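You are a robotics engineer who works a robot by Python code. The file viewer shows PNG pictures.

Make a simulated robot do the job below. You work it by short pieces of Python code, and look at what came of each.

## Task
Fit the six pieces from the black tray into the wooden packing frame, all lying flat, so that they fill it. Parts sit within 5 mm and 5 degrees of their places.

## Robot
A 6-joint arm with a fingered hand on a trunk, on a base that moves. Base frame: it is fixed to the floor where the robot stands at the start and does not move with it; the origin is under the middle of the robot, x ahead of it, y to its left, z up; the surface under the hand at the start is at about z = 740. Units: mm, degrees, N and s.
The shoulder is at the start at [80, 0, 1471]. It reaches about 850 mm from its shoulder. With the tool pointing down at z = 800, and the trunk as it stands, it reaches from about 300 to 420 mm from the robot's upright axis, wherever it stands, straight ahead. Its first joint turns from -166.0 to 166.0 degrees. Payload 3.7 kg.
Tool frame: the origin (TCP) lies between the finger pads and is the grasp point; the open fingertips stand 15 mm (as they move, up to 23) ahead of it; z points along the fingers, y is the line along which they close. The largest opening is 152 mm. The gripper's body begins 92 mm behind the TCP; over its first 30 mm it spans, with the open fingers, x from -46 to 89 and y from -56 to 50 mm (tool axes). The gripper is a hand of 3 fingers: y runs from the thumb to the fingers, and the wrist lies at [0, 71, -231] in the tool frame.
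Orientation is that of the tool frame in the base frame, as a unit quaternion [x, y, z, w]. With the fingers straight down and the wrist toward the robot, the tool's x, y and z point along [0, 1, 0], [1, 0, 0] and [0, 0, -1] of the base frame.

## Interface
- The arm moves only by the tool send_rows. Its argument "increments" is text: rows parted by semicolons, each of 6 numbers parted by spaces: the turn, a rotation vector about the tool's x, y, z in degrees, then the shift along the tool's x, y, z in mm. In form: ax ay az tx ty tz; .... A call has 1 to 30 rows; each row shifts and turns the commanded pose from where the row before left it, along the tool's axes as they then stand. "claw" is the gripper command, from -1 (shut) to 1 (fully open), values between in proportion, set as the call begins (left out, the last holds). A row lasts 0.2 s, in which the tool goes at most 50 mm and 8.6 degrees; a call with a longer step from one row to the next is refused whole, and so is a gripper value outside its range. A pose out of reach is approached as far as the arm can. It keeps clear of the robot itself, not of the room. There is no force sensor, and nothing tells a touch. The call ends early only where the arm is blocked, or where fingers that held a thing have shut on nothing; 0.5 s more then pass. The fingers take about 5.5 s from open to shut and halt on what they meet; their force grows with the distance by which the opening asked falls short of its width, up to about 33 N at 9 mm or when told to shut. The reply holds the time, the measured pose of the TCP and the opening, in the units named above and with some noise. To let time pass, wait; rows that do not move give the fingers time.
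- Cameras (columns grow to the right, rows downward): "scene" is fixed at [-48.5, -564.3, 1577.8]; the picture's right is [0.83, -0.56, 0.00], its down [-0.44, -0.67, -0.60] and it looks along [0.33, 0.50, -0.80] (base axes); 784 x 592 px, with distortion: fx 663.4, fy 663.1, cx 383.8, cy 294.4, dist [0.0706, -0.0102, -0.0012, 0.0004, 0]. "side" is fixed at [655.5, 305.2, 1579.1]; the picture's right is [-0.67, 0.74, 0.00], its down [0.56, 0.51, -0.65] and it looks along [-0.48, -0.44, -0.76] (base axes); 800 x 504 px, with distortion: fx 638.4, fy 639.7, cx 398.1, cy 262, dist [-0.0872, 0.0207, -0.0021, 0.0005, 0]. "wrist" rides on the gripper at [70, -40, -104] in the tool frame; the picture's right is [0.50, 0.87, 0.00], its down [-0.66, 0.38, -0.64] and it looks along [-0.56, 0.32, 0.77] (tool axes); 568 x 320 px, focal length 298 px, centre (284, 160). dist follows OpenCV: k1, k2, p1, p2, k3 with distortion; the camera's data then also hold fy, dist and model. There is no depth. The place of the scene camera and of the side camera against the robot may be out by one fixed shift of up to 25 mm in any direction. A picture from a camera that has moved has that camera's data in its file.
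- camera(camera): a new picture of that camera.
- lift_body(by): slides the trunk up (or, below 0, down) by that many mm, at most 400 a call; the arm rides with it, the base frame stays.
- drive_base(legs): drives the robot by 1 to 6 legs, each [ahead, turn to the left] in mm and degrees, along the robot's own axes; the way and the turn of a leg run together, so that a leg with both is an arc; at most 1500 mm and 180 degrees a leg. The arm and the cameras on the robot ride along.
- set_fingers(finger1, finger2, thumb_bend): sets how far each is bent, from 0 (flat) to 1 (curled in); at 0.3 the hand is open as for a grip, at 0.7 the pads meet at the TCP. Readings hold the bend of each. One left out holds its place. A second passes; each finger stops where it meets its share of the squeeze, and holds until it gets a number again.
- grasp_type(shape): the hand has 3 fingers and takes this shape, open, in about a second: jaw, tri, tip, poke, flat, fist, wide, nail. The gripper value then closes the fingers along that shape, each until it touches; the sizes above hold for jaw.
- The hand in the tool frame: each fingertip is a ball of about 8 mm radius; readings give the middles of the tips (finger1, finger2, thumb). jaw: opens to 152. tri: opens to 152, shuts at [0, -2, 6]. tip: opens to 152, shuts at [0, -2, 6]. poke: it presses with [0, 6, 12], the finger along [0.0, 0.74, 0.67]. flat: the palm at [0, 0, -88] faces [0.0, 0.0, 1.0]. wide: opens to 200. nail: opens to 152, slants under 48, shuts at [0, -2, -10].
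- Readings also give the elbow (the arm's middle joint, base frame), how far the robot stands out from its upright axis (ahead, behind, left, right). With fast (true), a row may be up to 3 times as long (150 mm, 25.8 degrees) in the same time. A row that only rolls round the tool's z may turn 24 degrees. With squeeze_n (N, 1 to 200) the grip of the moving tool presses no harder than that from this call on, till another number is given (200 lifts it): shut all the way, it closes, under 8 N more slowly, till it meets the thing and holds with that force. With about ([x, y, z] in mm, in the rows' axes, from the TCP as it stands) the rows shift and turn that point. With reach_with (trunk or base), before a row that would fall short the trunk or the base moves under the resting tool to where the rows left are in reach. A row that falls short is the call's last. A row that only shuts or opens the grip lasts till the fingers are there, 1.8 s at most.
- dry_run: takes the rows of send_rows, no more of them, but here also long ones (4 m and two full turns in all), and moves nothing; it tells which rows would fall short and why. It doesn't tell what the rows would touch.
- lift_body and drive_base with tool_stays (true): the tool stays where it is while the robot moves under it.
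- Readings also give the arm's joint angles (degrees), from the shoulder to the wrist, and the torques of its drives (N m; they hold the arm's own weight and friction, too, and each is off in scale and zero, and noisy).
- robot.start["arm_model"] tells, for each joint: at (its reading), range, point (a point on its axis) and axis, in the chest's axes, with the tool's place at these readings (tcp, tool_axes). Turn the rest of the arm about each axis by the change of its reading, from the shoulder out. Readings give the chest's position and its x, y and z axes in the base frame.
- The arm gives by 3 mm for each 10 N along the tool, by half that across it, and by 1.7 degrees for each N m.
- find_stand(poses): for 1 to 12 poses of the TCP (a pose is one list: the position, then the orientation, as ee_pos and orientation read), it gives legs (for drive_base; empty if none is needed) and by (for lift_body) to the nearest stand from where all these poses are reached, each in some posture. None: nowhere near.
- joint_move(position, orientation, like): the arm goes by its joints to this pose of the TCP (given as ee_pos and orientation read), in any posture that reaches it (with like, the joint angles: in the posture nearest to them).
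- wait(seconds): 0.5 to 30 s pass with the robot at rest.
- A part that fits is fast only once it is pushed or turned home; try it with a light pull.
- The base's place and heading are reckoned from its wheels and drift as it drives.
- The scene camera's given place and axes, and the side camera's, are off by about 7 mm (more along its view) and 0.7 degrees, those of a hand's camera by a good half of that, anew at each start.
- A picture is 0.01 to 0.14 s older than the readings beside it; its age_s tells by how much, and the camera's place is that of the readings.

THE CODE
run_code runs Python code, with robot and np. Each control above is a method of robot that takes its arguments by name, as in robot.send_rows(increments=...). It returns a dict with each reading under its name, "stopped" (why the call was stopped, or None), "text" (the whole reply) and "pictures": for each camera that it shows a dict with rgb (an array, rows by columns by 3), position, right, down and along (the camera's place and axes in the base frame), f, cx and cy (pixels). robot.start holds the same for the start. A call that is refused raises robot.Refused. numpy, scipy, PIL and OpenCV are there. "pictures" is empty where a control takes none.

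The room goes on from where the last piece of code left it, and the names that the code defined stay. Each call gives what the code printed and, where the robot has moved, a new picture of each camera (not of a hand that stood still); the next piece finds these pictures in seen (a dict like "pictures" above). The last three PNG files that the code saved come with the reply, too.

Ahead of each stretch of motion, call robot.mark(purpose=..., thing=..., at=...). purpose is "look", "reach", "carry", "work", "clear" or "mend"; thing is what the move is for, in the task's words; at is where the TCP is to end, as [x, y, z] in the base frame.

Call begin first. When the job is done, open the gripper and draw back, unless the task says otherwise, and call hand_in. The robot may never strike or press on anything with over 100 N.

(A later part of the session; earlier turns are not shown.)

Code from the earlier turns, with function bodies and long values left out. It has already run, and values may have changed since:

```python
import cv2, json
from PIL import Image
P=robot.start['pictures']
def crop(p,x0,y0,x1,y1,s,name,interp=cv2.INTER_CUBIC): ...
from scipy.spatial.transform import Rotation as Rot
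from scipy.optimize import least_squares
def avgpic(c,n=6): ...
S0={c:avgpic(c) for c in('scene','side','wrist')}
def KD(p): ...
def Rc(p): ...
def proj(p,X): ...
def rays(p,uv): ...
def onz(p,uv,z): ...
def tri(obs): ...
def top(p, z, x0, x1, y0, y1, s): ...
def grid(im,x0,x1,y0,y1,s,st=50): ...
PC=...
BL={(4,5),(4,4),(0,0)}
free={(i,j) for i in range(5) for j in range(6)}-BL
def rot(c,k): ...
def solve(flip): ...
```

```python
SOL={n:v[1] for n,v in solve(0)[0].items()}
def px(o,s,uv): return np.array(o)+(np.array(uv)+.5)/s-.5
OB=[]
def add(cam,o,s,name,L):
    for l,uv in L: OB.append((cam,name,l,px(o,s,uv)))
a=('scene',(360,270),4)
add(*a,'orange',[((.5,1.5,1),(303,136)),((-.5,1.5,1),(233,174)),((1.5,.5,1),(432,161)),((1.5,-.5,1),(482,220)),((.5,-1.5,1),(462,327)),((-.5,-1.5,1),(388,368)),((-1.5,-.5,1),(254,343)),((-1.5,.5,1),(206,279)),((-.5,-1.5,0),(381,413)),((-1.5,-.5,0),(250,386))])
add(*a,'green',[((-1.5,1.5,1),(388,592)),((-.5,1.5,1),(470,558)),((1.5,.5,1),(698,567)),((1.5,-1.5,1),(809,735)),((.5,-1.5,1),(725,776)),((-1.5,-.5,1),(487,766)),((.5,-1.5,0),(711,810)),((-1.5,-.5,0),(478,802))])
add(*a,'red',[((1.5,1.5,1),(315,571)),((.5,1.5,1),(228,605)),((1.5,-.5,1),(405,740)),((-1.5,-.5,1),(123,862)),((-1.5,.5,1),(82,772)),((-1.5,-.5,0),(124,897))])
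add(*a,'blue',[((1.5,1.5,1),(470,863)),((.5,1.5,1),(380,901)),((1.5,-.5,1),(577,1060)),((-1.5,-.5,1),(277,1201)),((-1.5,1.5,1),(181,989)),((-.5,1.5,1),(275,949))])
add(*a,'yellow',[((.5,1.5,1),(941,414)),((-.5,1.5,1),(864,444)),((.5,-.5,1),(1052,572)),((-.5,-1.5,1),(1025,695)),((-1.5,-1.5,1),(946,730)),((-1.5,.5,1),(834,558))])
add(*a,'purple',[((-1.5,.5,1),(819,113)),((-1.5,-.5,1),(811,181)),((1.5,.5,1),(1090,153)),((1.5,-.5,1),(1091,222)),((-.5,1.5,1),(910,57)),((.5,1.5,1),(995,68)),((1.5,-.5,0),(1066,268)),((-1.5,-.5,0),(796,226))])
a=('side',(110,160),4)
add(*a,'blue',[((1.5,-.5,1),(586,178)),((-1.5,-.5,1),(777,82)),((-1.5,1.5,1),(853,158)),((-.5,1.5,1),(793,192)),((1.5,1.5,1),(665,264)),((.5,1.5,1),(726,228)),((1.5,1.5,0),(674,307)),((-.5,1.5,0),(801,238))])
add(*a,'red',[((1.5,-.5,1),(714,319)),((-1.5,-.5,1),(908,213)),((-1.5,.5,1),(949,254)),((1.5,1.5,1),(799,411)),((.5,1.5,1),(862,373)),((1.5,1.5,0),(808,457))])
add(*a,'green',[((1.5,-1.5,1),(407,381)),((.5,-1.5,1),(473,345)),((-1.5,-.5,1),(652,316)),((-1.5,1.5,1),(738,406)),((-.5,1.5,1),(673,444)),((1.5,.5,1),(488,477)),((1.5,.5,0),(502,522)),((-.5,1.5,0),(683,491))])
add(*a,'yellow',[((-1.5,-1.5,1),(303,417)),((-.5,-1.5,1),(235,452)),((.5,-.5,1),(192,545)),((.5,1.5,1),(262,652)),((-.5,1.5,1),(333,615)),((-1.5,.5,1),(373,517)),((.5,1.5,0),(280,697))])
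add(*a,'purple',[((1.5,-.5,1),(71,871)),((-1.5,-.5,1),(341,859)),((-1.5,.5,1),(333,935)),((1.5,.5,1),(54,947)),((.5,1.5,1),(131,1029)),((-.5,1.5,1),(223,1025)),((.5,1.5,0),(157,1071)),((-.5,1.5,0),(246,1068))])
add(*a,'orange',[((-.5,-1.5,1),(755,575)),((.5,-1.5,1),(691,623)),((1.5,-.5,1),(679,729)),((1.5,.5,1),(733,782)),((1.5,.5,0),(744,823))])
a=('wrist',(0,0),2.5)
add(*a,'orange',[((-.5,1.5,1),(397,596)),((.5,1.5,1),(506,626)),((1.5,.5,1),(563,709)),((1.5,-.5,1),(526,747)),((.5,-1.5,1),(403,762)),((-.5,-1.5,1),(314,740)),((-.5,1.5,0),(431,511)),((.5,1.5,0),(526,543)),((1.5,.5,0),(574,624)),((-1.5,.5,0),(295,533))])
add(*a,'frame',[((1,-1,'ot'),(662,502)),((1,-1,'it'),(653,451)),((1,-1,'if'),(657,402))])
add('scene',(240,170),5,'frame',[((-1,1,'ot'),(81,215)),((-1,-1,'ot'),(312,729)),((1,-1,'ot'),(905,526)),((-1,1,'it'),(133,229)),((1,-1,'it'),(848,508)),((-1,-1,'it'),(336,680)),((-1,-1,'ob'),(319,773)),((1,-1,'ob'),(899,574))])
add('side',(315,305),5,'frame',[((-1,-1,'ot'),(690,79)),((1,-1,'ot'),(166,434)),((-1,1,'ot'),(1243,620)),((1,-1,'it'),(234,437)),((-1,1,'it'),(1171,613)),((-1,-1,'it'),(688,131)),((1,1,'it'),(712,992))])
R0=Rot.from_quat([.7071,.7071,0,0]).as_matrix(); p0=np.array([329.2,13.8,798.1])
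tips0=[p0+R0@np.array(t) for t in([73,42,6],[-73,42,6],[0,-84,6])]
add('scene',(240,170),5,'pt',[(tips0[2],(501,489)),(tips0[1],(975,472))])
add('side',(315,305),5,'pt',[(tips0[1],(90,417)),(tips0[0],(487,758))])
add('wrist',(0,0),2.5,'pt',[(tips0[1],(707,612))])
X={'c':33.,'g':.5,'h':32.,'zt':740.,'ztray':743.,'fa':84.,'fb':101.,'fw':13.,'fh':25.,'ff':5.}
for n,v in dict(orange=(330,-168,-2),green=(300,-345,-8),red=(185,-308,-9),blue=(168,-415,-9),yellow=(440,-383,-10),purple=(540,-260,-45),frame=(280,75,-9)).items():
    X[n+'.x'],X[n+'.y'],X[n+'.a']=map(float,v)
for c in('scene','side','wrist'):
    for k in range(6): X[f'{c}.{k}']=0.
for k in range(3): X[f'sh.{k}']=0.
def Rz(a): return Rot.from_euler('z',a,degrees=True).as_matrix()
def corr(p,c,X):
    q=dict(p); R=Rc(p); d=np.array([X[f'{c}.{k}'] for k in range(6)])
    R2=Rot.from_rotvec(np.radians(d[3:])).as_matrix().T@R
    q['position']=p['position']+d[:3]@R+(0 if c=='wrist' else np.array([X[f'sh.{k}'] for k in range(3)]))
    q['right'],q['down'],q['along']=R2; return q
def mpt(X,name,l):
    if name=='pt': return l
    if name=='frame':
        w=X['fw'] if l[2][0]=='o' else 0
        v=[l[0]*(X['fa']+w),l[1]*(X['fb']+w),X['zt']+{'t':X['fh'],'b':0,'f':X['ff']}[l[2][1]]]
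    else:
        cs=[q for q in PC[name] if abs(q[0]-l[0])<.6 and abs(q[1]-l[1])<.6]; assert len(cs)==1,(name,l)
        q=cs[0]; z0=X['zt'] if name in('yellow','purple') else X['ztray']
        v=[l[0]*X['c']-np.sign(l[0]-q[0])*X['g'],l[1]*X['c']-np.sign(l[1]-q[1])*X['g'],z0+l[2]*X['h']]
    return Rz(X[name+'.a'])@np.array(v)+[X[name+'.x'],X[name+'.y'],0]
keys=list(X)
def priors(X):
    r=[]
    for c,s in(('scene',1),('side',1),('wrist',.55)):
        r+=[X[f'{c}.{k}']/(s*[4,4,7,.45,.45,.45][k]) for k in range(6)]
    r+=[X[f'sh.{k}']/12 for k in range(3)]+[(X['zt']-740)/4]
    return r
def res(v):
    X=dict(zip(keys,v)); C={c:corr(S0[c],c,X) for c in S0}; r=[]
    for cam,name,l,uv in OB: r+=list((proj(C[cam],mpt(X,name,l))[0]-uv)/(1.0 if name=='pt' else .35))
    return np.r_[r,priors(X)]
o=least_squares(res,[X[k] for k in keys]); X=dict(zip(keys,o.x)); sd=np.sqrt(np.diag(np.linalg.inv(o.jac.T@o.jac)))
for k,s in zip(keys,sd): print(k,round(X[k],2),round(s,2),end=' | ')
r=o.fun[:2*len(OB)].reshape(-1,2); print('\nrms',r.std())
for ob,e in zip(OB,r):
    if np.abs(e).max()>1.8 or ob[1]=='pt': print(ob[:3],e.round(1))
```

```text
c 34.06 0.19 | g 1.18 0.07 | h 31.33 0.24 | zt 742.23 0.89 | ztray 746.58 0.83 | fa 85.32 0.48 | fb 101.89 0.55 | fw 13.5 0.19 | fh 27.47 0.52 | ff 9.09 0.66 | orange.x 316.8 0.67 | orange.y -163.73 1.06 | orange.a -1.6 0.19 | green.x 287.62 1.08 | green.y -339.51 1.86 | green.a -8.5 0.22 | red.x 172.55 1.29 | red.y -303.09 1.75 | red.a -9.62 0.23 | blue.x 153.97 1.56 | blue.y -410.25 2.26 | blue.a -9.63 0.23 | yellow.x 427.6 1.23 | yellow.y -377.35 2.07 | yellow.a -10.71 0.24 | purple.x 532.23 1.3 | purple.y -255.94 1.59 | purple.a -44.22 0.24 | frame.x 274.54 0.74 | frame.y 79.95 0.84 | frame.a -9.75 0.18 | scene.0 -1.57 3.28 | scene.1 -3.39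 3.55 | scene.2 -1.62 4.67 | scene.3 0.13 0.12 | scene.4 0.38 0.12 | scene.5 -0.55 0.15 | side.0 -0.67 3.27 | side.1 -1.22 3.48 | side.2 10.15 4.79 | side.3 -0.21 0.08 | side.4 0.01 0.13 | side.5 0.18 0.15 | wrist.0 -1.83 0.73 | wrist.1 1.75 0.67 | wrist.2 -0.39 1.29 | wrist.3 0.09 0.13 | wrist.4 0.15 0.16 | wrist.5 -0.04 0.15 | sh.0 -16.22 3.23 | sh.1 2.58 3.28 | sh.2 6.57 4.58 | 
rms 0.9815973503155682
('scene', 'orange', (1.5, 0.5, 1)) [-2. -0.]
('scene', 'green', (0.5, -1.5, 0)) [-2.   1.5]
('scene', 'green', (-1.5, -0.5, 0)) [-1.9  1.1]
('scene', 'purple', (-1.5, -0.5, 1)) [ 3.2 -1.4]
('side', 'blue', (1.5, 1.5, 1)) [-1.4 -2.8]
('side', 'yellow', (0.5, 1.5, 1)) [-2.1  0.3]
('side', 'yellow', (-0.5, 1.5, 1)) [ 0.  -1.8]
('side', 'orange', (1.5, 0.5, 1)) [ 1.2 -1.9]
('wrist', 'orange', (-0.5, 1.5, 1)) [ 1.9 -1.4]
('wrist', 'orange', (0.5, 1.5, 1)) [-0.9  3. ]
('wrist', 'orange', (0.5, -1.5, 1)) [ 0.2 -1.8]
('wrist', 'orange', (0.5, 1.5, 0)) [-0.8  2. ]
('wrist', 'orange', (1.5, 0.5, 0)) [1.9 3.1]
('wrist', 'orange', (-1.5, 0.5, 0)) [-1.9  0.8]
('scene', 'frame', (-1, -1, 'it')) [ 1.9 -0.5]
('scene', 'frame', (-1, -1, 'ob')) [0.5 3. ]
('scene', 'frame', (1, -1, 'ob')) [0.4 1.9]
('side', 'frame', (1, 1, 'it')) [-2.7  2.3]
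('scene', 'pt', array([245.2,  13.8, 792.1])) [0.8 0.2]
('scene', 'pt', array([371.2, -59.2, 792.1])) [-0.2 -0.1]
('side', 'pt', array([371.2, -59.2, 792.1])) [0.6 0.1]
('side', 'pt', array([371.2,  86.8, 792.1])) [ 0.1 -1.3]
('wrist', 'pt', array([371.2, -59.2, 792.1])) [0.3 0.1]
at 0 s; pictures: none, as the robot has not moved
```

```python
from scipy.ndimage import map_coordinates, gaussian_filter1d
AM=robot.start['arm_model']
JI=[0,1,3,4,5,6]
_pt=np.array(AM['point']);_ax=np.array(AM['axis']);_at=np.array(AM['at']);_rg=np.array(AM['range'])
def rod(a,t):
    K=np.array([[0,-a[2],a[1]],[a[2],0,-a[0]],[-a[1],a[0],0]]); return np.eye(3)+np.sin(t)*K+(1-np.cos(t))*K@K
def fk(q,cz=1470.5,full=False):
    R=np.eye(3);t=np.array([0,0,cz]);pts=[];axs=[]
    for j in JI:
        a=_ax[j]/np.linalg.norm(_ax[j]); pts.append(R@_pt[j]+t); axs.append(R@a)
        Q=rod(a,np.radians(q[j]-_at[j])); t=t+R@(_pt[j]-Q@_pt[j]); R=R@Q
    p=R@np.array(AM['tcp'])+t; T=R@np.array(AM['tool_axes']).T
    return (p,T,np.array(pts),np.array(axs)) if full else (p,T)
def ik(p,T,q0,cz,it=60):
    q=np.array(q0,float)
    for _ in range(it):
        a,B,pts,axs=fk(q,cz,True)
        e=np.r_[p-a,200*Rot.from_matrix(T@B.T).as_rotvec()]
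        if np.linalg.norm(e)<.05: break
        J=np.r_[np.cross(axs,a-pts).T,200*axs.T]
        d=np.degrees(np.linalg.solve(J.T@J+20*np.eye(6),J.T@e)); d*=min(1,15/np.abs(d).max())
        q[JI]+=d; q=np.clip(q,_rg[:,0],_rg[:,1])
    return q,np.linalg.norm(e)
RD=np.array([[0,1,0],[1,0,0],[0,0,-1.]])
def TR(yaw): return Rz(yaw)@RD   # yaw = heading of the tool's y (thumb -> fingers)
def outline(cells,c,g):
    S=set(cells);E={}
    for i,j in S:
        if (i,j-1) not in S: E[(i-.5,j-.5)]=(i+.5,j-.5)
        if (i+1,j) not in S: E[(i+.5,j-.5)]=(i+.5,j+.5)
        if (i,j+1) not in S: E[(i+.5,j+.5)]=(i-.5,j+.5)
        if (i-1,j) not in S: E[(i-.5,j+.5)]=(i-.5,j-.5)
    s=min(E);L=[s]
    while E[L[-1]]!=s: L.append(E[L[-1]])
    L=np.array(L);out=[]
    for k in range(len(L)):
        d0=L[k]-L[k-1];d1=L[(k+1)%len(L)]-L[k]
        if np.allclose(d0,d1): continue
        out.append(L[k]*c+g*(np.array([-d0[1],d0[0]])+np.array([-d1[1],d1[0]])))
    return np.array(out)
def prism(poly,z0,z1,bottom=True,vert=True):
    E=[]
    for k in range(len(poly)):
        a,b=poly[k],poly[(k+1)%len(poly)]
        E.append(([*a,z1],[*b,z1],'t'))
        if bottom: E.append(([*a,z0],[*b,z0],'b'))
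        if vert: E.append(([*a,z0],[*a,z1],'v'))
    return E
def rect(x0,x1,y0,y1): return np.array([(x0,y0),(x1,y0),(x1,y1),(x0,y1)])
def geom(name,X):
    c=X['c']
    if name=='frame':
        a,b,w,fh,ff=X['fa'],X['fb'],X['fw'],X['fh'],X['ff']
        E=prism(rect(-a-w,a+w,-b-w,b+w),0,fh)+prism(rect(-a,a,-b,b),ff,fh,vert=False)
        B=[([-a-w,-b-w,0],[a+w,b+w,ff]),([-a-w,-b-w,0],[-a,b+w,fh]),([a,-b-w,0],[a+w,b+w,fh]),([-a-w,-b-w,0],[a+w,-b,fh]),([-a-w,b,0],[a+w,b+w,fh])]
        g=X['bg']
        for r in((-2.5*c+g,-1.5*c-g,-3*c+g,-2*c-g),(1.5*c+g,2.5*c-g,c+g,3*c-g)):
            for e in prism(rect(*r),ff,X['bh']):
                m=(np.array(e[0])+e[1])/2
                if abs(m[0])<2.3*c and abs(m[1])<2.8*c: E.append(e)
            B.append(([r[0],r[2],ff],[r[1],r[3],X['bh']]))
    else:
        g,h=X['g'],X['h'];S=PC[name];E=prism(outline(S,c,g),0,h);B=[];k=c/2-g
        for i,j in S:
            if (i+1,j) in S: B.append(([i*c-k,j*c-k,0],[(i+1)*c+k,j*c+k,h]));E.append(([(i+.5)*c,j*c-k,h],[(i+.5)*c,j*c+k,h],'l'))
            if (i,j+1) in S: B.append(([i*c-k,j*c-k,0],[i*c+k,(j+1)*c+k,h]));E.append(([i*c-k,(j+.5)*c,h],[i*c+k,(j+.5)*c,h],'l'))
    return np.array([e[0] for e in E],float),np.array([e[1] for e in E],float),[e[2] for e in E],np.array(B,float)
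def pose0(name,X):
    return Rz(X[name+'.a']),np.array([X[name+'.x'],X[name+'.y'],X['zt'] if name in('yellow','purple','frame') else X['ztray']])
def hidden(Pw,cam,poses,X,caps):
    hid=np.zeros(len(Pw),bool)
    for n,(R,t) in poses.items():
        o=(Pw-t)@R;d=(cam-t)@R-o;d[np.abs(d)<1e-9]=1e-9
        for lo,hi in geom(n,X)[3]:
            t1=(lo+.05-o)/d;t2=(hi-.05-o)/d
            tn=np.minimum(t1,t2).max(1);tf=np.maximum(t1,t2).min(1)
            hid|=(tf>np.maximum(tn,0))&(tn<1)
    d=cam-Pw;L=np.linalg.norm(d,axis=1);d=d/L[:,None]
    for a,b,r in caps:
        for s in np.linspace(0,1,max(2,int(np.linalg.norm(b-a)/r*3))):
            m=a+(b-a)*s-Pw;u=np.clip((m*d).sum(1),0,L)
            hid|=np.linalg.norm(m-d*u[:,None],axis=1)<r
    return hid
def handcaps(st,wrist):
    p=np.array(st['ee_pos']);R=Rot.from_quat(st['orientation']).as_matrix();C=[]
    W=lambda v:p+R@np.array(v,float)
    for t,u in zip(st['fingertips'],([.866,.5,0],[-.866,.5,0],[0,-1,0])):
        t=np.array(t);u=np.array(u);r=t@u
        k1=t+[0,0,-20];k2=u*(r+max(0,(70-r)*.5)-max(0,r-70)*.5)+[0,0,-40];b=u*38+[0,0,-90]
        C+=[(W(t),W(k1),12),(W(k1),W(k2),14),(W(k2),W(b),15)]
    if not wrist:
        C+=[(W([0,0,-120]),W([0,10,-150]),58),(W([0,10,-150]),W([0,71,-231]),55),(W([70,-40,-110]),W([30,-15,-150]),25)]
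        _,_,pts,_=fk(st['joint angles'],st['chest position'][2],True)
        C+=[(pts[1],pts[2],80),(pts[2],pts[3],75),(pts[3],pts[4],60)]
    return C
def findedges(p,poses,names,X,caps,rng=2.5,step=3.,kinds='tbvl',thr=5):
    im=p['rgbf'] if 'rgbf' in p else p['rgb'].astype(np.float32);H,W=im.shape[:2];out={}
    for n in names:
        A,B,K,_=geom(n,X);R,t=poses[n];ei=[];ss=[]
        for k in range(len(A)):
            if K[k] not in kinds: continue
            ab=np.array([R@A[k]+t,R@B[k]+t])
            if ((ab-p['position'])@p['along']).max()<20: continue
            u=proj(p,ab);L=min(np.linalg.norm(u[1]-u[0]),600);m=int((L-4)/step)
            if m<1: continue
            ss+=list((2+(np.arange(m)+.5)*(L-4)/m)/L);ei+=[k]*m
        if not ei: continue
        ei=np.array(ei);ss=np.array(ss);Pw=(A[ei]+(B-A)[ei]*ss[:,None])@R.T+t
        D=(B-A)[ei]@R.T;D/=np.linalg.norm(D,axis=1)[:,None]
        u=proj(p,Pw);tv=proj(p,Pw+D*.2)-u;tv/=np.linalg.norm(tv,axis=1)[:,None];nv=np.c_[-tv[:,1],tv[:,0]]
        ok=((Pw-p['position'])@p['along']>20)&(u[:,0]>5)&(u[:,0]<W-6)&(u[:,1]>5)&(u[:,1]<H-6)&~hidden(Pw,p['position'],poses,X,caps)
        ei,ss,u,tv,nv=ei[ok],ss[ok],u[ok],tv[ok],nv[ok]
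        if not len(ei): continue
        o=np.arange(-rng-3,rng+3.01,.25)
        G=u[:,None,None]+nv[:,None,None]*o[None,:,None,None]+tv[:,None,None]*np.linspace(-step/2,step/2,5)[None,None,:,None]*.8
        pr=np.stack([map_coordinates(im[...,ch],[G[...,1],G[...,0]],order=3,mode='nearest').mean(2) for ch in range(3)],-1)
        Y=pr@[.3,.59,.11];F=np.concatenate([Y[...,None],.35*(pr-Y[...,None])],-1)
        g1=np.linalg.norm(gaussian_filter1d(F,2,axis=1,order=1),axis=2)*4;g2=gaussian_filter1d(Y,2.5,axis=1,order=2,truncate=6)*16
        rows=[]
        for k in range(len(ei)):
            g=g2[k] if K[ei[k]]=='l' else g1[k]
            pk=[i for i in range(12,len(o)-12) if g[i]>=g[i-1] and g[i]>g[i+1] and g[i]>thr]
            if not pk: continue
            i=max(pk,key=lambda i:g[i]*np.exp(-.5*(o[i]/(rng*.7))**2))
            d=o[i]+.25*.5*(g[i-1]-g[i+1])/(g[i-1]-2*g[i]+g[i+1])
            rows.append([ei[k],ss[k],*(u[k]+nv[k]*d),*nv[k],min(1,g[i]/20)*(.5 if K[ei[k]]=='b' else 1)])
        if rows: out[n]=np.array(rows)
    return out
def eres(p,pose,gm,M):
    A,B=gm[:2];ei=M[:,0].astype(int);Pw=(A[ei]+(B-A)[ei]*M[:,1:2])@pose[0].T+pose[1]
    return ((proj(p,Pw)-M[:,2:4])*M[:,4:6]).sum(1)
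def draw(p,poses,X,box,s,name,M=None,caps=[],names=None):
    x0,y0,x1,y1=box;im=cv2.resize(np.ascontiguousarray(p['rgb'][y0:y1,x0:x1]),None,fx=s,fy=s,interpolation=cv2.INTER_CUBIC)
    for n in names or poses:
        R,t=poses[n];A,B,K,_=geom(n,X)
        Pw=np.concatenate([np.linspace(a,b,int(np.linalg.norm(b-a)/1.2)+2) for a,b in zip(A,B)])@R.T+t
        Pw=Pw[~hidden(Pw,p['position'],poses,X,caps)&((Pw-p['position'])@p['along']>20)]
        for u in (proj(p,Pw)-[x0,y0]+.5)*s-.5:
            if 0<=u[0]<im.shape[1]-1 and 0<=u[1]<im.shape[0]-1: im[int(round(u[1])),int(round(u[0]))]=(0,255,255)
        if M and n in M:
            for u in (M[n][:,2:4]-[x0,y0]+.5)*s-.5: cv2.circle(im,(int(round(u[0])),int(round(u[1]))),1,(255,0,255),-1)
    if name: Image.fromarray(im).save(name)
    return im
X['bg']=.5;X['bh']=26.;keys=list(X);ALL=list(PC)+['frame']
def rob(r): return np.sign(r)*np.sqrt(4*np.log1p((r/2)**2))
st0={k:v for k,v in robot.start.items() if k!='pictures'}
for it in range(3):
    ps={n:pose0(n,X) for n in ALL}
    MM={c:findedges(corr(S0[c],c,X),ps,ALL,X,handcaps(st0,c=='wrist'),rng=2 if it==0 else 1.5,step=3 if c!='wrist' else 6) for c in S0}
    def res2(v):
        X=dict(zip(keys,v));C={c:corr(S0[c],c,X) for c in S0};r=[];G={n:geom(n,X) for n in ALL}
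        for c in MM:
            for n,M in MM[c].items(): r+=list(rob(eres(C[c],pose0(n,X),G[n],M)*M[:,6]/.2)*.6)
        for cam,name,l,uv in OB:
            if name=='pt': r+=list((proj(C[cam],l)[0]-uv)/.8)
        return np.r_[r,priors(X)]
    o=least_squares(res2,[X[k] for k in keys],max_nfev=15);X=dict(zip(keys,o.x))
sd=np.sqrt(np.diag(np.linalg.inv(o.jac.T@o.jac)))
for k,s in zip(keys,sd): print(k,round(X[k],2),round(s,2),end=' | ')
ps={n:pose0(n,X) for n in ALL}
for c in MM: print('\n',c,{n:(len(M),round(float(np.median(np.abs(eres(corr(S0[c],c,X),ps[n],geom(n,X),M)))),2)) for n,M in MM[c].items()})
draw(corr(S0['scene'],'scene',X),ps,X,(240,170,500,390),5,'a.png',MM['scene'],handcaps(st0,0))
draw(corr(S0['side'],'side',X),ps,X,(315,305,575,504),5,'b.png',MM['side'],handcaps(st0,0))
draw(corr(S0['wrist'],'wrist',X),ps,X,(0,0,568,320),2.5,'c.png',MM['wrist'],handcaps(st0,1));
```

```text
c 33.87 0.16 | g 0.91 0.03 | h 32.55 0.24 | zt 742.79 0.69 | ztray 746.35 0.68 | fa 85.45 0.4 | fb 102.37 0.48 | fw 13.41 0.07 | fh 26.82 0.25 | ff 9.82 0.27 | orange.x 316.86 0.57 | orange.y -163.56 0.91 | orange.a -1.8 0.18 | green.x 287.98 0.95 | green.y -338.6 1.64 | green.a -8.63 0.17 | red.x 172.8 1.15 | red.y -302.69 1.55 | red.a -9.68 0.18 | blue.x 154.42 1.4 | blue.y -409.78 2.02 | blue.a -9.69 0.17 | yellow.x 427.41 1.07 | yellow.y -376.53 1.81 | yellow.a -11.15 0.18 | purple.x 531.9 1.13 | purple.y -255.24 1.36 | purple.a -44.61 0.19 | frame.x 274.53 0.61 | frame.y 79.22 0.69 | frame.a -9.71 0.15 | scene.0 -3.23 3.15 | scene.1 -3.63 3.48 | scene.2 -0.97 4.43 | scene.3 0.19 0.05 | scene.4 0.57 0.09 | scene.5 -0.74 0.13 | side.0 -2.2 3.14 | side.1 -1.05 3.44 | side.2 10.53 4.48 | side.3 -0.15 0.04 | side.4 0.02 0.1 | side.5 0.22 0.12 | wrist.0 -1.98 0.6 | wrist.1 1.16 0.46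 | wrist.2 -0.48 0.96 | wrist.3 -0.07 0.05 | wrist.4 0.17 0.13 | wrist.5 -0.22 0.12 | sh.0 -17.48 3.05 | sh.1 3.5 3.11 | sh.2 4.45 4.14 | bg 0.73 0.12 | bh 27.28 0.36 | 
 scene {'orange': (122, 0.1), 'green': (143, 0.09), 'red': (124, 0.1), 'blue': (176, 0.13), 'yellow': (111, 0.05), 'purple': (107, 0.13), 'frame': (344, 0.09)}

 side {'orange': (17, 0.2), 'green': (89, 0.09), 'red': (86, 0.11), 'blue': (99, 0.12), 'yellow': (91, 0.18), 'purple': (116, 0.17), 'frame': (372, 0.09)}

 wrist {'orange': (65, 0.43), 'purple': (3, 0.54), 'frame': (274, 0.07)}
at 0 s; pictures: a.png, b.png, c.png
```

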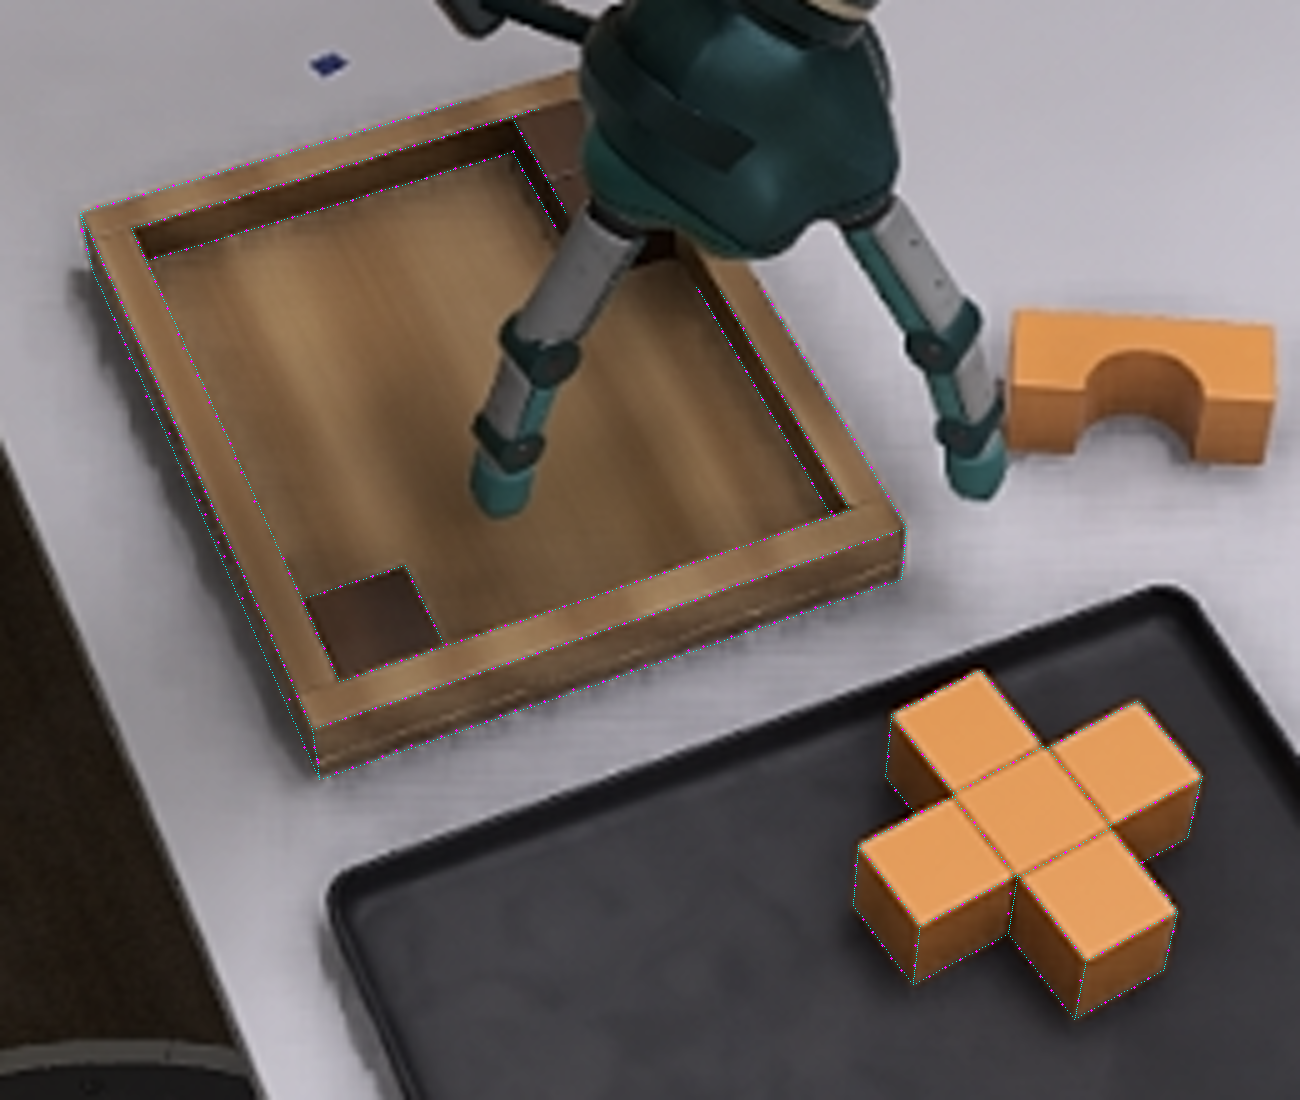

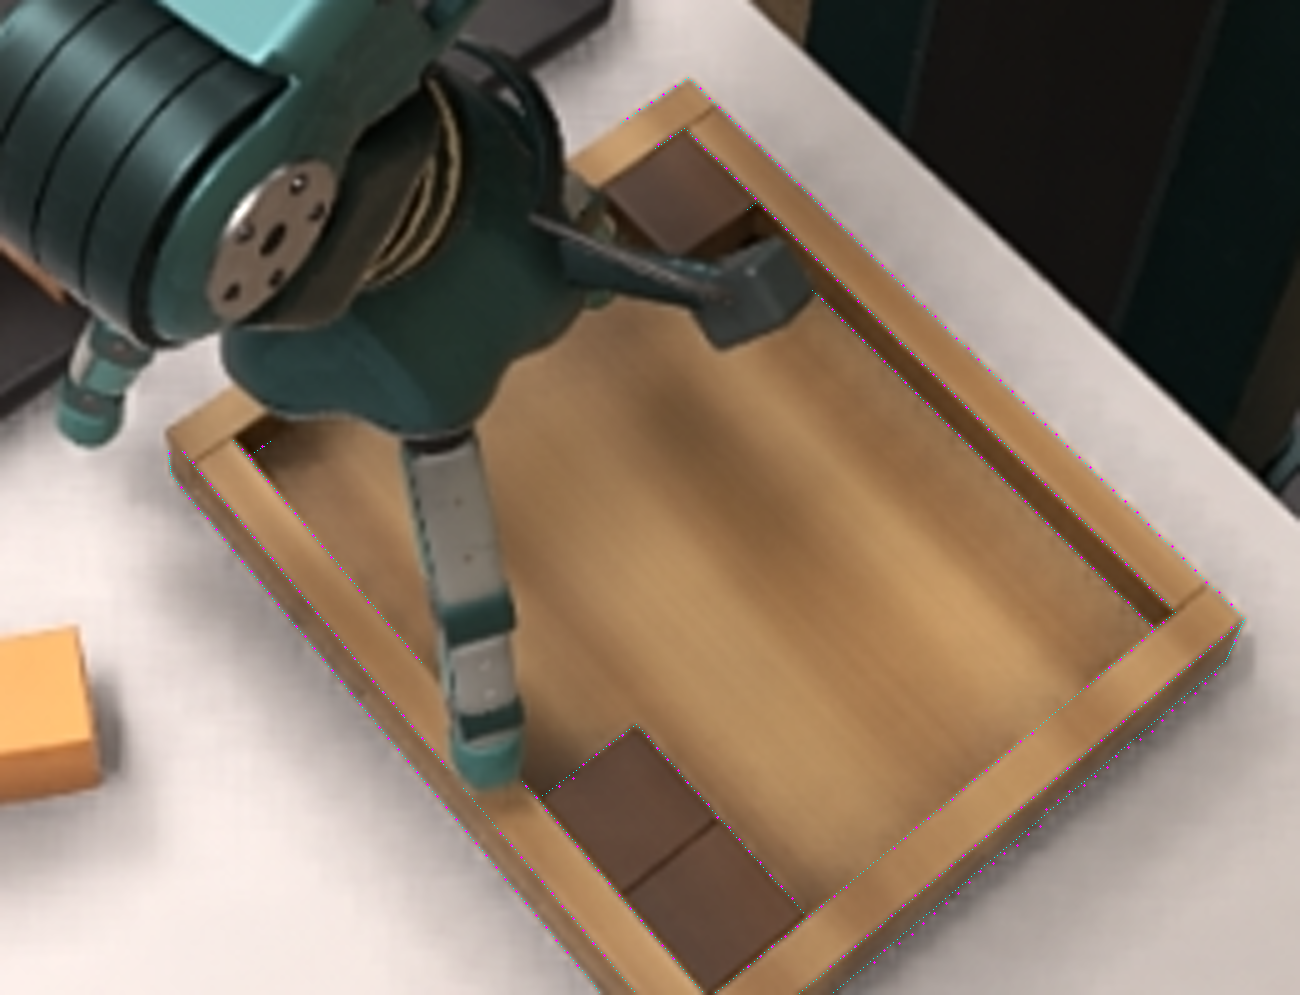

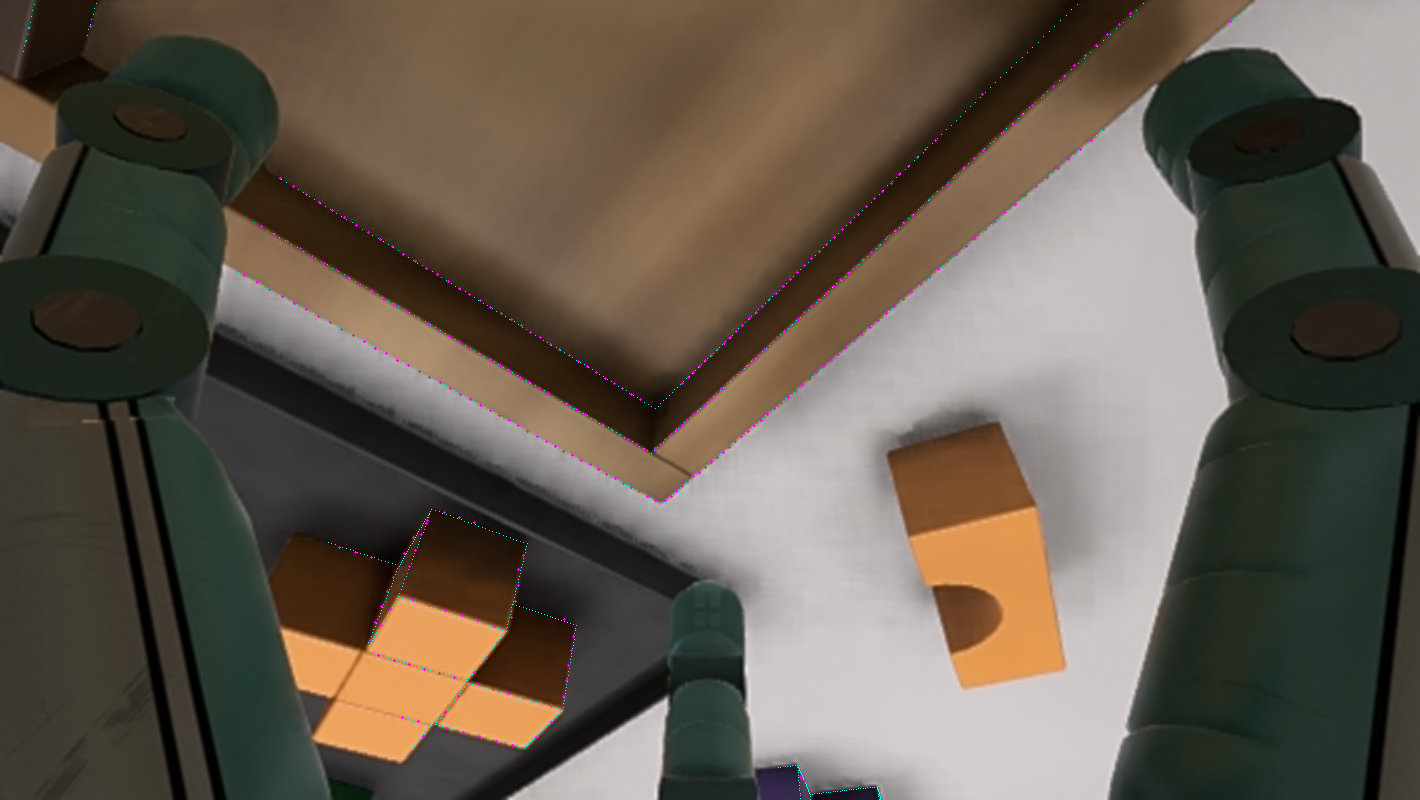

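```python
def target(n,X):
    f,k,o=SOL[n];R,t=pose0('frame',X)
    return X['frame.a']+90*k, R@np.array([(o[0]-2)*X['c'],(o[1]-2.5)*X['c'],X['ff']])+t
def seedq(p,yaw):
    return np.array([-np.degrees(np.arctan2(p[1],p[0]-80)),0,0,90,0,-60,0.])
def sweep(p,cz):
    az=np.degrees(np.arctan2(p[1],p[0]-80));out={}
    for y in range(-180,180,15):
        rel=(y-az+180)%360-180;best=None
        for s5,s7 in((0,0),(-40*np.sign(rel),-rel*.9),(40*np.sign(rel),-rel*.9)):
            q0=seedq(p,y);q0[4]=s5;q0[6]=s7
            q,e=ik(np.array(p,float),TR(y),q0,cz,40)
            if e<.5: best=q;break
        out[y]=best
    return out
for cz in(1470,1400,1330):
    print('cz',cz,' yaw -180..165')
    for n in PC:
        s=''
        for p in(pose0(n,X)[1],target(n,X)[1]):
            for z in(780,830):
                o=sweep([p[0],p[1],z],cz);s+=''.join('o' if v is not None else '.' for v in o.values())+' '
        print(n.ljust(7),s)
o=sweep([275,80,800],1450)
for y,q in o.items(): print(y,None if q is None else q.round())
```

```text
cz 1470  yaw -180..165
orange  oooooooooooooooooooooooo oooooooo.....ooooooooooo oooooooooooooooooooooooo o.oooooooo.......ooooooo 
green   oo.............ooooo.ooo oooooo......oooooooo.ooo o.oooooooooooooooooooooo o.oooooooo......oooooooo 
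red     ooooooooooooooooooo.oooo oooooo...oooooooooo.oooo oo.ooooooooooooooooooooo oo.ooooooooo.....ooooooo 
blue    ...............ooooooooo ooo.........oooooooooooo ooo.oooooooooooooooooooo ooo.oooooooo......oooooo 
yellow  ........................ ....................o.o. oo.ooooooooooooooooooooo oo.oooooooo.......oooooo 
purple  ........................ ........................ .ooooooooooooooooooooooo .oooooooo......ooooooooo 
cz 1400  yaw -180..165
orange  ooooooo.......oooooooooo ooooo..........ooooooo.o o.ooooooo........ooooooo o.oooooo...........ooooo 
green   oooooooo.ooooooooooo.ooo ooooo.......oooooooo.ooo o.oooooooo.......ooooooo o.oooooo...........ooooo 
red     ooooo......oooooooo.oooo ooo.........ooooooo.oooo oo.oooooooo.......oooooo oo.oooooo..........ooooo 
blue    oooo......oooooooooooooo ooooo....oooooooooo.oooo ooo.oooooooo.......ooooo ooo.oooooo..........oooo 
yellow  ..................ooo.oo ooo.............ooooo.oo oo.oooooooo........ooooo oo.oooooo...........oooo 
purple  o...................oo.o ooo...............oooo.o .ooooooo........oooooooo .oooooo..........ooooooo 
cz 1330  yaw -180..165
orange  ooooo..........ooooooo.o oooo............oooooo.o o.oooooo...........ooooo o.ooooo.............oooo 
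green   ooooo........ooooooo.ooo ooo...........oooooo.ooo o.oooooo...........ooooo o.ooooo.............oooo 
red     ooo..........oooooo.oooo oo............ooooo.oooo oo.oooooo...........oooo oo.ooooo.............ooo 
blue    oooo.......oooooooo.oooo oo..........ooooooo.oooo ooo.oooooo...........ooo ooo.ooooo.............oo 
yellow  ooo............oooooo.oo ooooo.........ooooooo.oo oo.oooooo...........oooo oo.ooooo.............ooo 
purple  oooo.............ooooo.o oooooo.........ooooooo.o .oooooo...........oooooo .ooooo.............ooooo 
-180 [ -33.  -23.    0.  100.  -29.  -46. -133.]
-165 [ -26.  -24.    0.  101.  -11.  -38. -162.]
-150 [-18. -24.   0. 101.  12. -38. 162.]
-135 [-12. -23.   0. 100.  29. -46. 132.]
-120 [ -7. -21.   0.  99.  38. -58. 112.]
-105 [ -4. -18.   0.  97.  40. -70.  97.]
-90 [ -3. -15.   0.  95.  41. -80.  85.]
-75 [ -3. -12.   0.  93.  39. -90.  75.]
-60 [ -5.  -9.   0.  90.  36. -98.  64.]
-45 [  -7.   -7.    0.   88.   32. -106.   54.]
-30 [ -10.   -5.    0.   85.   26. -111.   43.]
-15 None
0 None
15 None
30 None
45 None
60 None
75 [ -35.   -5.    0.   85.  -26. -111.  -43.]
90 [ -38.   -7.    0.   88.  -32. -105.  -54.]
105 [-40. -10.   0.  90. -36. -98. -65.]
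120 [-42. -12.   0.  93. -39. -90. -75.]
135 [-42. -15.   0.  95. -41. -80. -86.]
150 [-41. -18.   0.  97. -40. -69. -98.]
165 [ -38.  -21.    0.   99.  -37.  -57. -112.]
at 0 s; pictures: none, as the robot has not moved
```

```python
def sdf(poly,Pq):
    Pq=np.asarray(Pq,float);sh=Pq.shape[:-1];Pq=Pq.reshape(-1,2);a=poly;b=np.roll(poly,-1,0);d=b-a
    w=Pq[:,None]-a;t=np.clip((w*d).sum(2)/(d*d).sum(1),0,1);D=np.linalg.norm(w-t[...,None]*d,axis=2).min(1)
    cr=((a[:,1]>Pq[:,1:2])!=(b[:,1]>Pq[:,1:2]))&(Pq[:,0:1]<a[:,0])
    return np.where(cr.sum(1)%2,-D,D).reshape(sh)
RB=8.
def cands(n):
    poly=outline(PC[n],34,1);C=[]
    for k in range(len(poly)):
        a,b=poly[k],poly[(k+1)%len(poly)];L=np.linalg.norm(b-a);d=(b-a)/L;nr=np.array([d[1],-d[0]])
        dp=a-poly[k-1];dn=poly[(k+2)%len(poly)]-b
        ca=dp[0]*d[1]-dp[1]*d[0]<0;cb=d[0]*dn[1]-d[1]*dn[0]<0
        if ca: C.append((a+RB*(d+nr),(d+nr)/2**.5,1,16))
        for s in np.arange(12 if ca else 8,L-(12 if cb else 8)+.1,2):
            C.append((a+d*s+nr*RB,nr,0,min(16,s-(4 if ca else 0),L-s-(4 if cb else 0))))
    return poly,C
import itertools
def cellof(n,p):
    f,k,o=SOL[n];q=(Rz(90*k)[:2,:2]@p)/34+o;S=set()
    for a in range(0,360,30):
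        S.add(tuple(np.round(q+7/34*np.array([np.cos(np.radians(a)),np.sin(np.radians(a))])).astype(int)))
    return {OWN.get(s,'-') for s in S}-{n,'-'}
OWN={c:n for n,v in solve(0)[0].items() for c in v[0]}
GR={}
for n in PC:
    poly,C=cands(n);Pp=np.array([c[0] for c in C]);Nn=np.array([c[1] for c in C]);Cc=np.array([c[2] for c in C]);Mg=np.array([c[3] for c in C])
    I=np.array(list(itertools.combinations(range(len(C)),3)));T=Pp[I]
    F=T.mean(1)
    for _ in range(60):
        w=1/np.maximum(np.linalg.norm(T-F[:,None],axis=2),1e-3);F=(T*w[...,None]).sum(1)/w.sum(1)[:,None]
    r=np.linalg.norm(T-F[:,None],axis=2);U=(T-F[:,None])/np.maximum(r,1e-3)[...,None];cs=(U*Nn[I]).sum(2)
    ok=(r.min(1)>20)&(r.max(1)<70)&np.all(cs>np.where(Cc[I],np.cos(np.radians(22)),.45),1)
    com=np.mean(PC[n],0)*34;G=[]
    for i in np.where(ok)[0]:
        # least friction angle over concurrency points
        Q=np.concatenate([F[i]+rr*np.c_[np.cos(np.arange(0,6.28,.131)),np.sin(np.arange(0,6.28,.131))] for rr in(0,4,8,12,18,25,35,50,80,150,5000)])
        D=Q[:,None]-T[i];D/=np.linalg.norm(D,axis=2)[...,None]+1e-9;s=(D*Nn[I[i]]).sum(2);D*=np.sign(s)[...,None]
        cr=np.stack([D[:,1,0]*D[:,2,1]-D[:,1,1]*D[:,2,0],D[:,2,0]*D[:,0,1]-D[:,2,1]*D[:,0,0],D[:,0,0]*D[:,1,1]-D[:,0,1]*D[:,1,0]],1)
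        good=(np.abs(np.sign(cr).sum(1))==3)&(np.abs(cr).min(1)>.35*np.abs(cr).max(1))
        an=np.maximum(np.degrees(np.arccos(np.clip(np.abs(s),0,1)))-35*Cc[I[i]],0).max(1)
        fa=an[good].min() if good.any() else 90
        cost=fa/10+np.ptp(r[i])/12+(16-Mg[I[i]].min())/4+np.linalg.norm(T[i].mean(0)-com)/20
        G.append(dict(cost=cost,fa=fa,T=T[i],F=F[i],r=r[i],psi=np.degrees(np.arctan2(-U[i,0,1],-U[i,0,0]))%120,need=frozenset().union(*[cellof(n,T[i,k]+U[i,k]*s) for k in range(3) for s in(0,6)]),mg=Mg[I[i]].min(),cn=Cc[I[i]]))
    G.sort(key=lambda g:g['cost']);GR[n]=G;print(n,len(G));seen_=set()
    for g in G:
        key=(int(round(g['psi']/15))%8,g['need'])
        if key in seen_ or g['cost']>(5.5 if n in('yellow','green') else 3.6): continue
        seen_.add(key);print('  cost %.1f fa %.0f psi %.0f'%(g['cost'],g['fa'],g['psi']),g['T'].round().astype(int).tolist(),'r',g['r'].round(),'mg',g['mg'],''.join(sorted(m[0] for m in g['need'])))
```

```text
orange 9492
  cost 1.2 fa 0 psi 105 [[0, -58], [24, 24], [-58, 0]] r [47. 51. 47.] mg 16.0 g
  cost 1.2 fa 0 psi 75 [[0, -58], [58, 0], [-24, 24]] r [47. 47. 51.] mg 16.0 py
  cost 1.2 fa 0 psi 45 [[-24, -24], [58, 0], [0, 58]] r [51. 47. 47.] mg 16.0 py
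  cost 1.2 fa 1 psi 15 [[24, -24], [0, 58], [-58, 0]] r [51. 47. 47.] mg 16.0 py
  cost 2.3 fa 0 psi 60 [[-24, -36], [58, 0], [-24, 36]] r [42. 61. 42.] mg 14.0 py
  cost 2.3 fa 0 psi 0 [[24, -36], [24, 36], [-58, 0]] r [42. 42. 61.] mg 14.0 gp
  cost 2.4 fa 0 psi 30 [[-36, -24], [36, -24], [0, 58]] r [42. 42. 61.] mg 14.0 py
  cost 2.4 fa 0 psi 90 [[0, -58], [36, 24], [-36, 24]] r [61. 42. 42.] mg 14.0 gy
  cost 3.1 fa 0 psi 80 [[4, -58], [58, 8], [-24, 24]] r [51. 47. 49.] mg 8.0 gpy
  cost 3.1 fa 0 psi 10 [[24, -24], [8, 58], [-58, 4]] r [49. 47. 51.] mg 8.0 gpy
green 21004
  cost 1.8 fa 1 psi 105 [[-22, -24], [-10, 24], [-58, 12]] r [29. 28. 29.] mg 16.0 opry
  cost 1.8 fa 1 psi 110 [[-18, -24], [-10, 24], [-58, 8]] r [28. 28. 31.] mg 16.0 opr
  cost 1.8 fa 1 psi 50 [[10, -24], [58, -8], [18, 24]] r [28. 31. 28.] mg 16.0 pr
  cost 1.9 fa 1 psi 100 [[-26, -24], [-10, 24], [-58, 16]] r [31. 28. 28.] mg 16.0 ory
  cost 2.0 fa 3 psi 113 [[-16, -24], [-10, 24], [-58, 6]] r [28. 28. 31.] mg 16.0 opr
  cost 2.0 fa 3 psi 53 [[10, -24], [58, -6], [16, 24]] r [28. 31. 28.] mg 16.0 pr
  cost 2.2 fa 3 psi 37 [[10, -24], [58, -18], [28, 24]] r [28. 28. 31.] mg 16.0 pr
  cost 2.2 fa 3 psi 97 [[-28, -24], [-10, 24], [-58, 18]] r [31. 28. 28.] mg 16.0 ory
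  cost 2.3 fa 2 psi 105 [[-26, -24], [-10, 24], [-58, 8]] r [26. 32. 26.] mg 16.0 or
  cost 2.9 fa 6 psi 114 [[-10, -24], [-10, 24], [-58, 10]] r [33. 22. 35.] mg 16.0 opry
  cost 3.2 fa 6 psi 96 [[-24, -24], [-10, 24], [-58, 24]] r [35. 22. 33.] mg 16.0 opry
  cost 4.4 fa 12 psi 56 [[-28, -24], [58, 0], [-34, 58]] r [35. 67. 59.] mg 16.0 bo
  cost 4.4 fa 12 psi 58 [[-22, -24], [58, 0], [-34, 58]] r [32. 63. 62.] mg 16.0 bop
  cost 4.5 fa 19 psi 49 [[-8, -24], [58, -12], [2, 24]] r [29. 48. 28.] mg 16.0 opr
  cost 4.5 fa 18 psi 53 [[-8, -24], [58, -4], [2, 24]] r [32. 47. 24.] mg 16.0 opr
  cost 5.0 fa 12 psi 52 [[-26, -24], [58, -12], [-34, 58]] r [27. 68. 65.] mg 16.0 bo
  cost 5.4 fa 12 psi 52 [[-22, -24], [58, -16], [-34, 58]] r [22. 67. 69.] mg 16.0 bop
  cost 5.5 fa 31 psi 37 [[-6, -24], [58, -24], [14, 24]] r [29. 44. 31.] mg 16.0 opr
red 16666
  cost 1.1 fa 0 psi 30 [[-30, -24], [26, -24], [-2, 24]] r [32. 32. 32.] mg 16.0 bg
  cost 1.4 fa 1 psi 75 [[22, -24], [58, 12], [10, 24]] r [29. 29. 28.] mg 16.0 bg
  cost 1.5 fa 1 psi 80 [[26, -24], [58, 16], [10, 24]] r [31. 28. 28.] mg 16.0 g
  cost 1.6 fa 3 psi 67 [[16, -24], [58, 6], [10, 24]] r [28. 31. 28.] mg 16.0 bg
  cost 1.8 fa 3 psi 83 [[28, -24], [58, 18], [10, 24]] r [31. 28. 28.] mg 16.0 g
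  cost 2.7 fa 6 psi 84 [[24, -24], [58, 24], [10, 24]] r [35. 33. 22.] mg 16.0 bg
  cost 2.7 fa 0 psi 29 [[-34, -24], [4, -24], [-14, 24]] r [22. 21. 37.] mg 16.0 b
  cost 3.3 fa 0 psi 90 [[-18, -24], [0, 24], [-36, 24]] r [38. 21. 21.] mg 14.0 b
  cost 3.3 fa 12 psi 119 [[-16, -24], [-14, 24], [-58, 0]] r [27. 29. 29.] mg 16.0 b
blue 24513
  cost 1.7 fa 0 psi 30 [[-28, -24], [28, -24], [0, 24]] r [32. 32. 32.] mg 14.0 y
  cost 1.9 fa 1 psi 105 [[-22, -24], [-10, 24], [-58, 12]] r [29. 28. 29.] mg 16.0 ry
  cost 1.9 fa 1 psi 75 [[22, -24], [58, 12], [10, 24]] r [29. 29. 28.] mg 16.0 y
  cost 2.1 fa 3 psi 67 [[16, -24], [58, 6], [10, 24]] r [28. 31. 28.] mg 16.0 y
  cost 2.1 fa 3 psi 113 [[-16, -24], [-10, 24], [-58, 6]] r [28. 28. 31.] mg 16.0 ry
  cost 2.2 fa 3 psi 97 [[-28, -24], [-10, 24], [-58, 18]] r [31. 28. 28.] mg 16.0 ry
  cost 2.2 fa 3 psi 83 [[28, -24], [58, 18], [10, 24]] r [31. 28. 28.] mg 16.0 y
  cost 2.8 fa 0 psi 90 [[0, -24], [34, 58], [-34, 58]] r [62. 39. 39.] mg 16.0 gy
  cost 3.0 fa 12 psi 62 [[-30, -24], [58, 20], [-34, 58]] r [47. 66. 48.] mg 16.0 g
  cost 3.4 fa 17 psi 68 [[-22, -24], [58, 28], [-34, 58]] r [47. 63. 49.] mg 16.0 g
  cost 3.5 fa 1 psi 90 [[0, -24], [40, 58], [-40, 58]] r [59. 46. 46.] mg 10.0 gry
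yellow 11438
  cost 2.6 fa 5 psi 85 [[0, -24], [24, 16], [-24, 24]] r [30. 24. 32.] mg 14.0 bgo
  cost 2.6 fa 5 psi 25 [[-10, -24], [-34, 24], [-58, -16]] r [32. 30. 24.] mg 14.0 bo
  cost 2.7 fa 2 psi 82 [[0, -24], [24, 10], [-24, 24]] r [26. 22. 35.] mg 14.0 bgo
  cost 2.7 fa 2 psi 22 [[-10, -24], [-34, 24], [-58, -10]] r [35. 26. 22.] mg 14.0 bo
  cost 2.9 fa 10 psi 90 [[0, -24], [24, 24], [-24, 24]] r [34. 28. 28.] mg 14.0 bo
  cost 4.2 fa 16 psi 7 [[2, -24], [0, 58], [-58, 2]] r [39. 56. 37.] mg 14.0 bo
  cost 4.3 fa 16 psi 67 [[-34, -58], [24, -2], [-36, 24]] r [56. 37. 39.] mg 14.0 bgo
  cost 4.4 fa 14 psi 84 [[-34, -58], [24, 4], [-58, 0]] r [38. 59. 34.] mg 16.0 go
  cost 4.4 fa 14 psi 24 [[24, 0], [0, 58], [-58, -4]] r [34. 38. 59.] mg 16.0 bg
  cost 4.5 fa 17 psi 22 [[24, 0], [0, 58], [-58, 0]] r [36. 36. 58.] mg 16.0 bg
  cost 4.5 fa 17 psi 82 [[-34, -58], [24, 0], [-58, 0]] r [36. 58. 36.] mg 16.0 go
  cost 4.7 fa 12 psi 5 [[8, -24], [6, 58], [-58, 8]] r [43. 52. 42.] mg 8.0 bgo
  cost 5.3 fa 17 psi 8 [[8, -24], [2, 58], [-58, 4]] r [42. 52. 40.] mg 8.0 bgo
  cost 5.5 fa 18 psi 82 [[-4, -24], [24, 24], [-24, 34]] r [39. 25. 32.] mg 10.0 bo
purple 11537
  cost 0.6 fa 0 psi 90 [[0, -24], [24, 24], [-24, 24]] r [34. 28. 28.] mg 16.0 go
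  cost 2.2 fa 0 psi 30 [[-34, -24], [34, -24], [0, 58]] r [39. 39. 62.] mg 16.0 g
  cost 3.2 fa 23 psi 46 [[-20, -24], [58, 0], [0, 58]] r [48. 46. 49.] mg 16.0 g
  cost 3.2 fa 23 psi 14 [[20, -24], [0, 58], [-58, 0]] r [48. 49. 46.] mg 16.0 go
at 0 s; pictures: none, as the robot has not moved
```

```python
def Q(yaw): return Rot.from_matrix(TR(yaw)).as_quat().round(5).tolist()
import time
t0=time.time()
r=robot.find_stand(poses=[[275,80,785]+Q(120),[275,80,835]+Q(120)]);print({k:v for k,v in r.items() if k!='pictures'},time.time()-t0)
for nm,p in(('orangeT',(232,34)),('blueT',(255,168)),('redT',(316,124)),('red',(172,-303)),('blue',(154,-410)),('purple',(532,-255))):
    s=[]
    for y in range(-180,180,20):
        r=robot.find_stand(poses=[[*p,780]+Q(y),[*p,830]+Q(y)])
        s.append(f"{y}:{'D' if r.get('legs') else ''}{r.get('by')}")
    print(nm,' '.join(s),round(time.time()-t0))
    if time.time()-t0>100: break
```

```text
{'stopped': None, 'text': 'legs: []\nby: -100.0', 'legs': [], 'by': -100.0} 0.4456191062927246
orangeT -180:0.0 -160:D0.0 -140:D0.0 -120:D0.0 -100:D0.0 -80:0.0 -60:0.0 -40:D0.0 -20:D0.0 0:D0.0 20:D0.0 40:D0.0 60:D0.0 80:D0.0 100:0.0 120:0.0 140:0.0 160:0.0 6
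blueT -180:-100.0 -160:-100.0 -140:0.0 -120:0.0 -100:-100.0 -80:-100.0 -60:-100.0 -40:-100.0 -20:D-100.0 0:D0.0 20:D0.0 40:D0.0 60:D0.0 80:D0.0 100:D0.0 120:D-100.0 140:-100.0 160:-100.0 11
redT -180:-100.0 -160:-100.0 -140:-100.0 -120:-100.0 -100:-100.0 -80:-100.0 -60:-100.0 -40:D-100.0 -20:D0.0 0:D0.0 20:D0.0 40:D0.0 60:D0.0 80:D-100.0 100:D-100.0 120:-100.0 140:-100.0 160:-100.0 18
red -180:-100.0 -160:-100.0 -140:D-100.0 -120:D-100.0 -100:D-100.0 -80:D-100.0 -60:None -40:D0.0 -20:D0.0 0:D-100.0 20:-100.0 40:-100.0 60:-100.0 80:-100.0 100:-100.0 120:-100.0 140:-100.0 160:-100.0 26
blue -180:-200.0 -160:D-100.0 -140:D-100.0 -120:D-100.0 -100:D-100.0 -80:D-100.0 -60:D-100.0 -40:D-100.0 -20:D-100.0 0:D-100.0 20:-200.0 40:-200.0 60:-200.0 80:-200.0 100:D-100.0 120:-200.0 140:-200.0 160:-200.0 34
purple -180:-300.0 -160:-400.0 -140:D-200.0 -120:D-200.0 -100:D-400.0 -80:D-400.0 -60:D-400.0 -40:None -20:None 0:None 20:None 40:D-200.0 60:D-200.0 80:D-200.0 100:D-200.0 120:-300.0 140:-300.0 160:-300.0 47
at 0 s; pictures: scene, wrist, side
```

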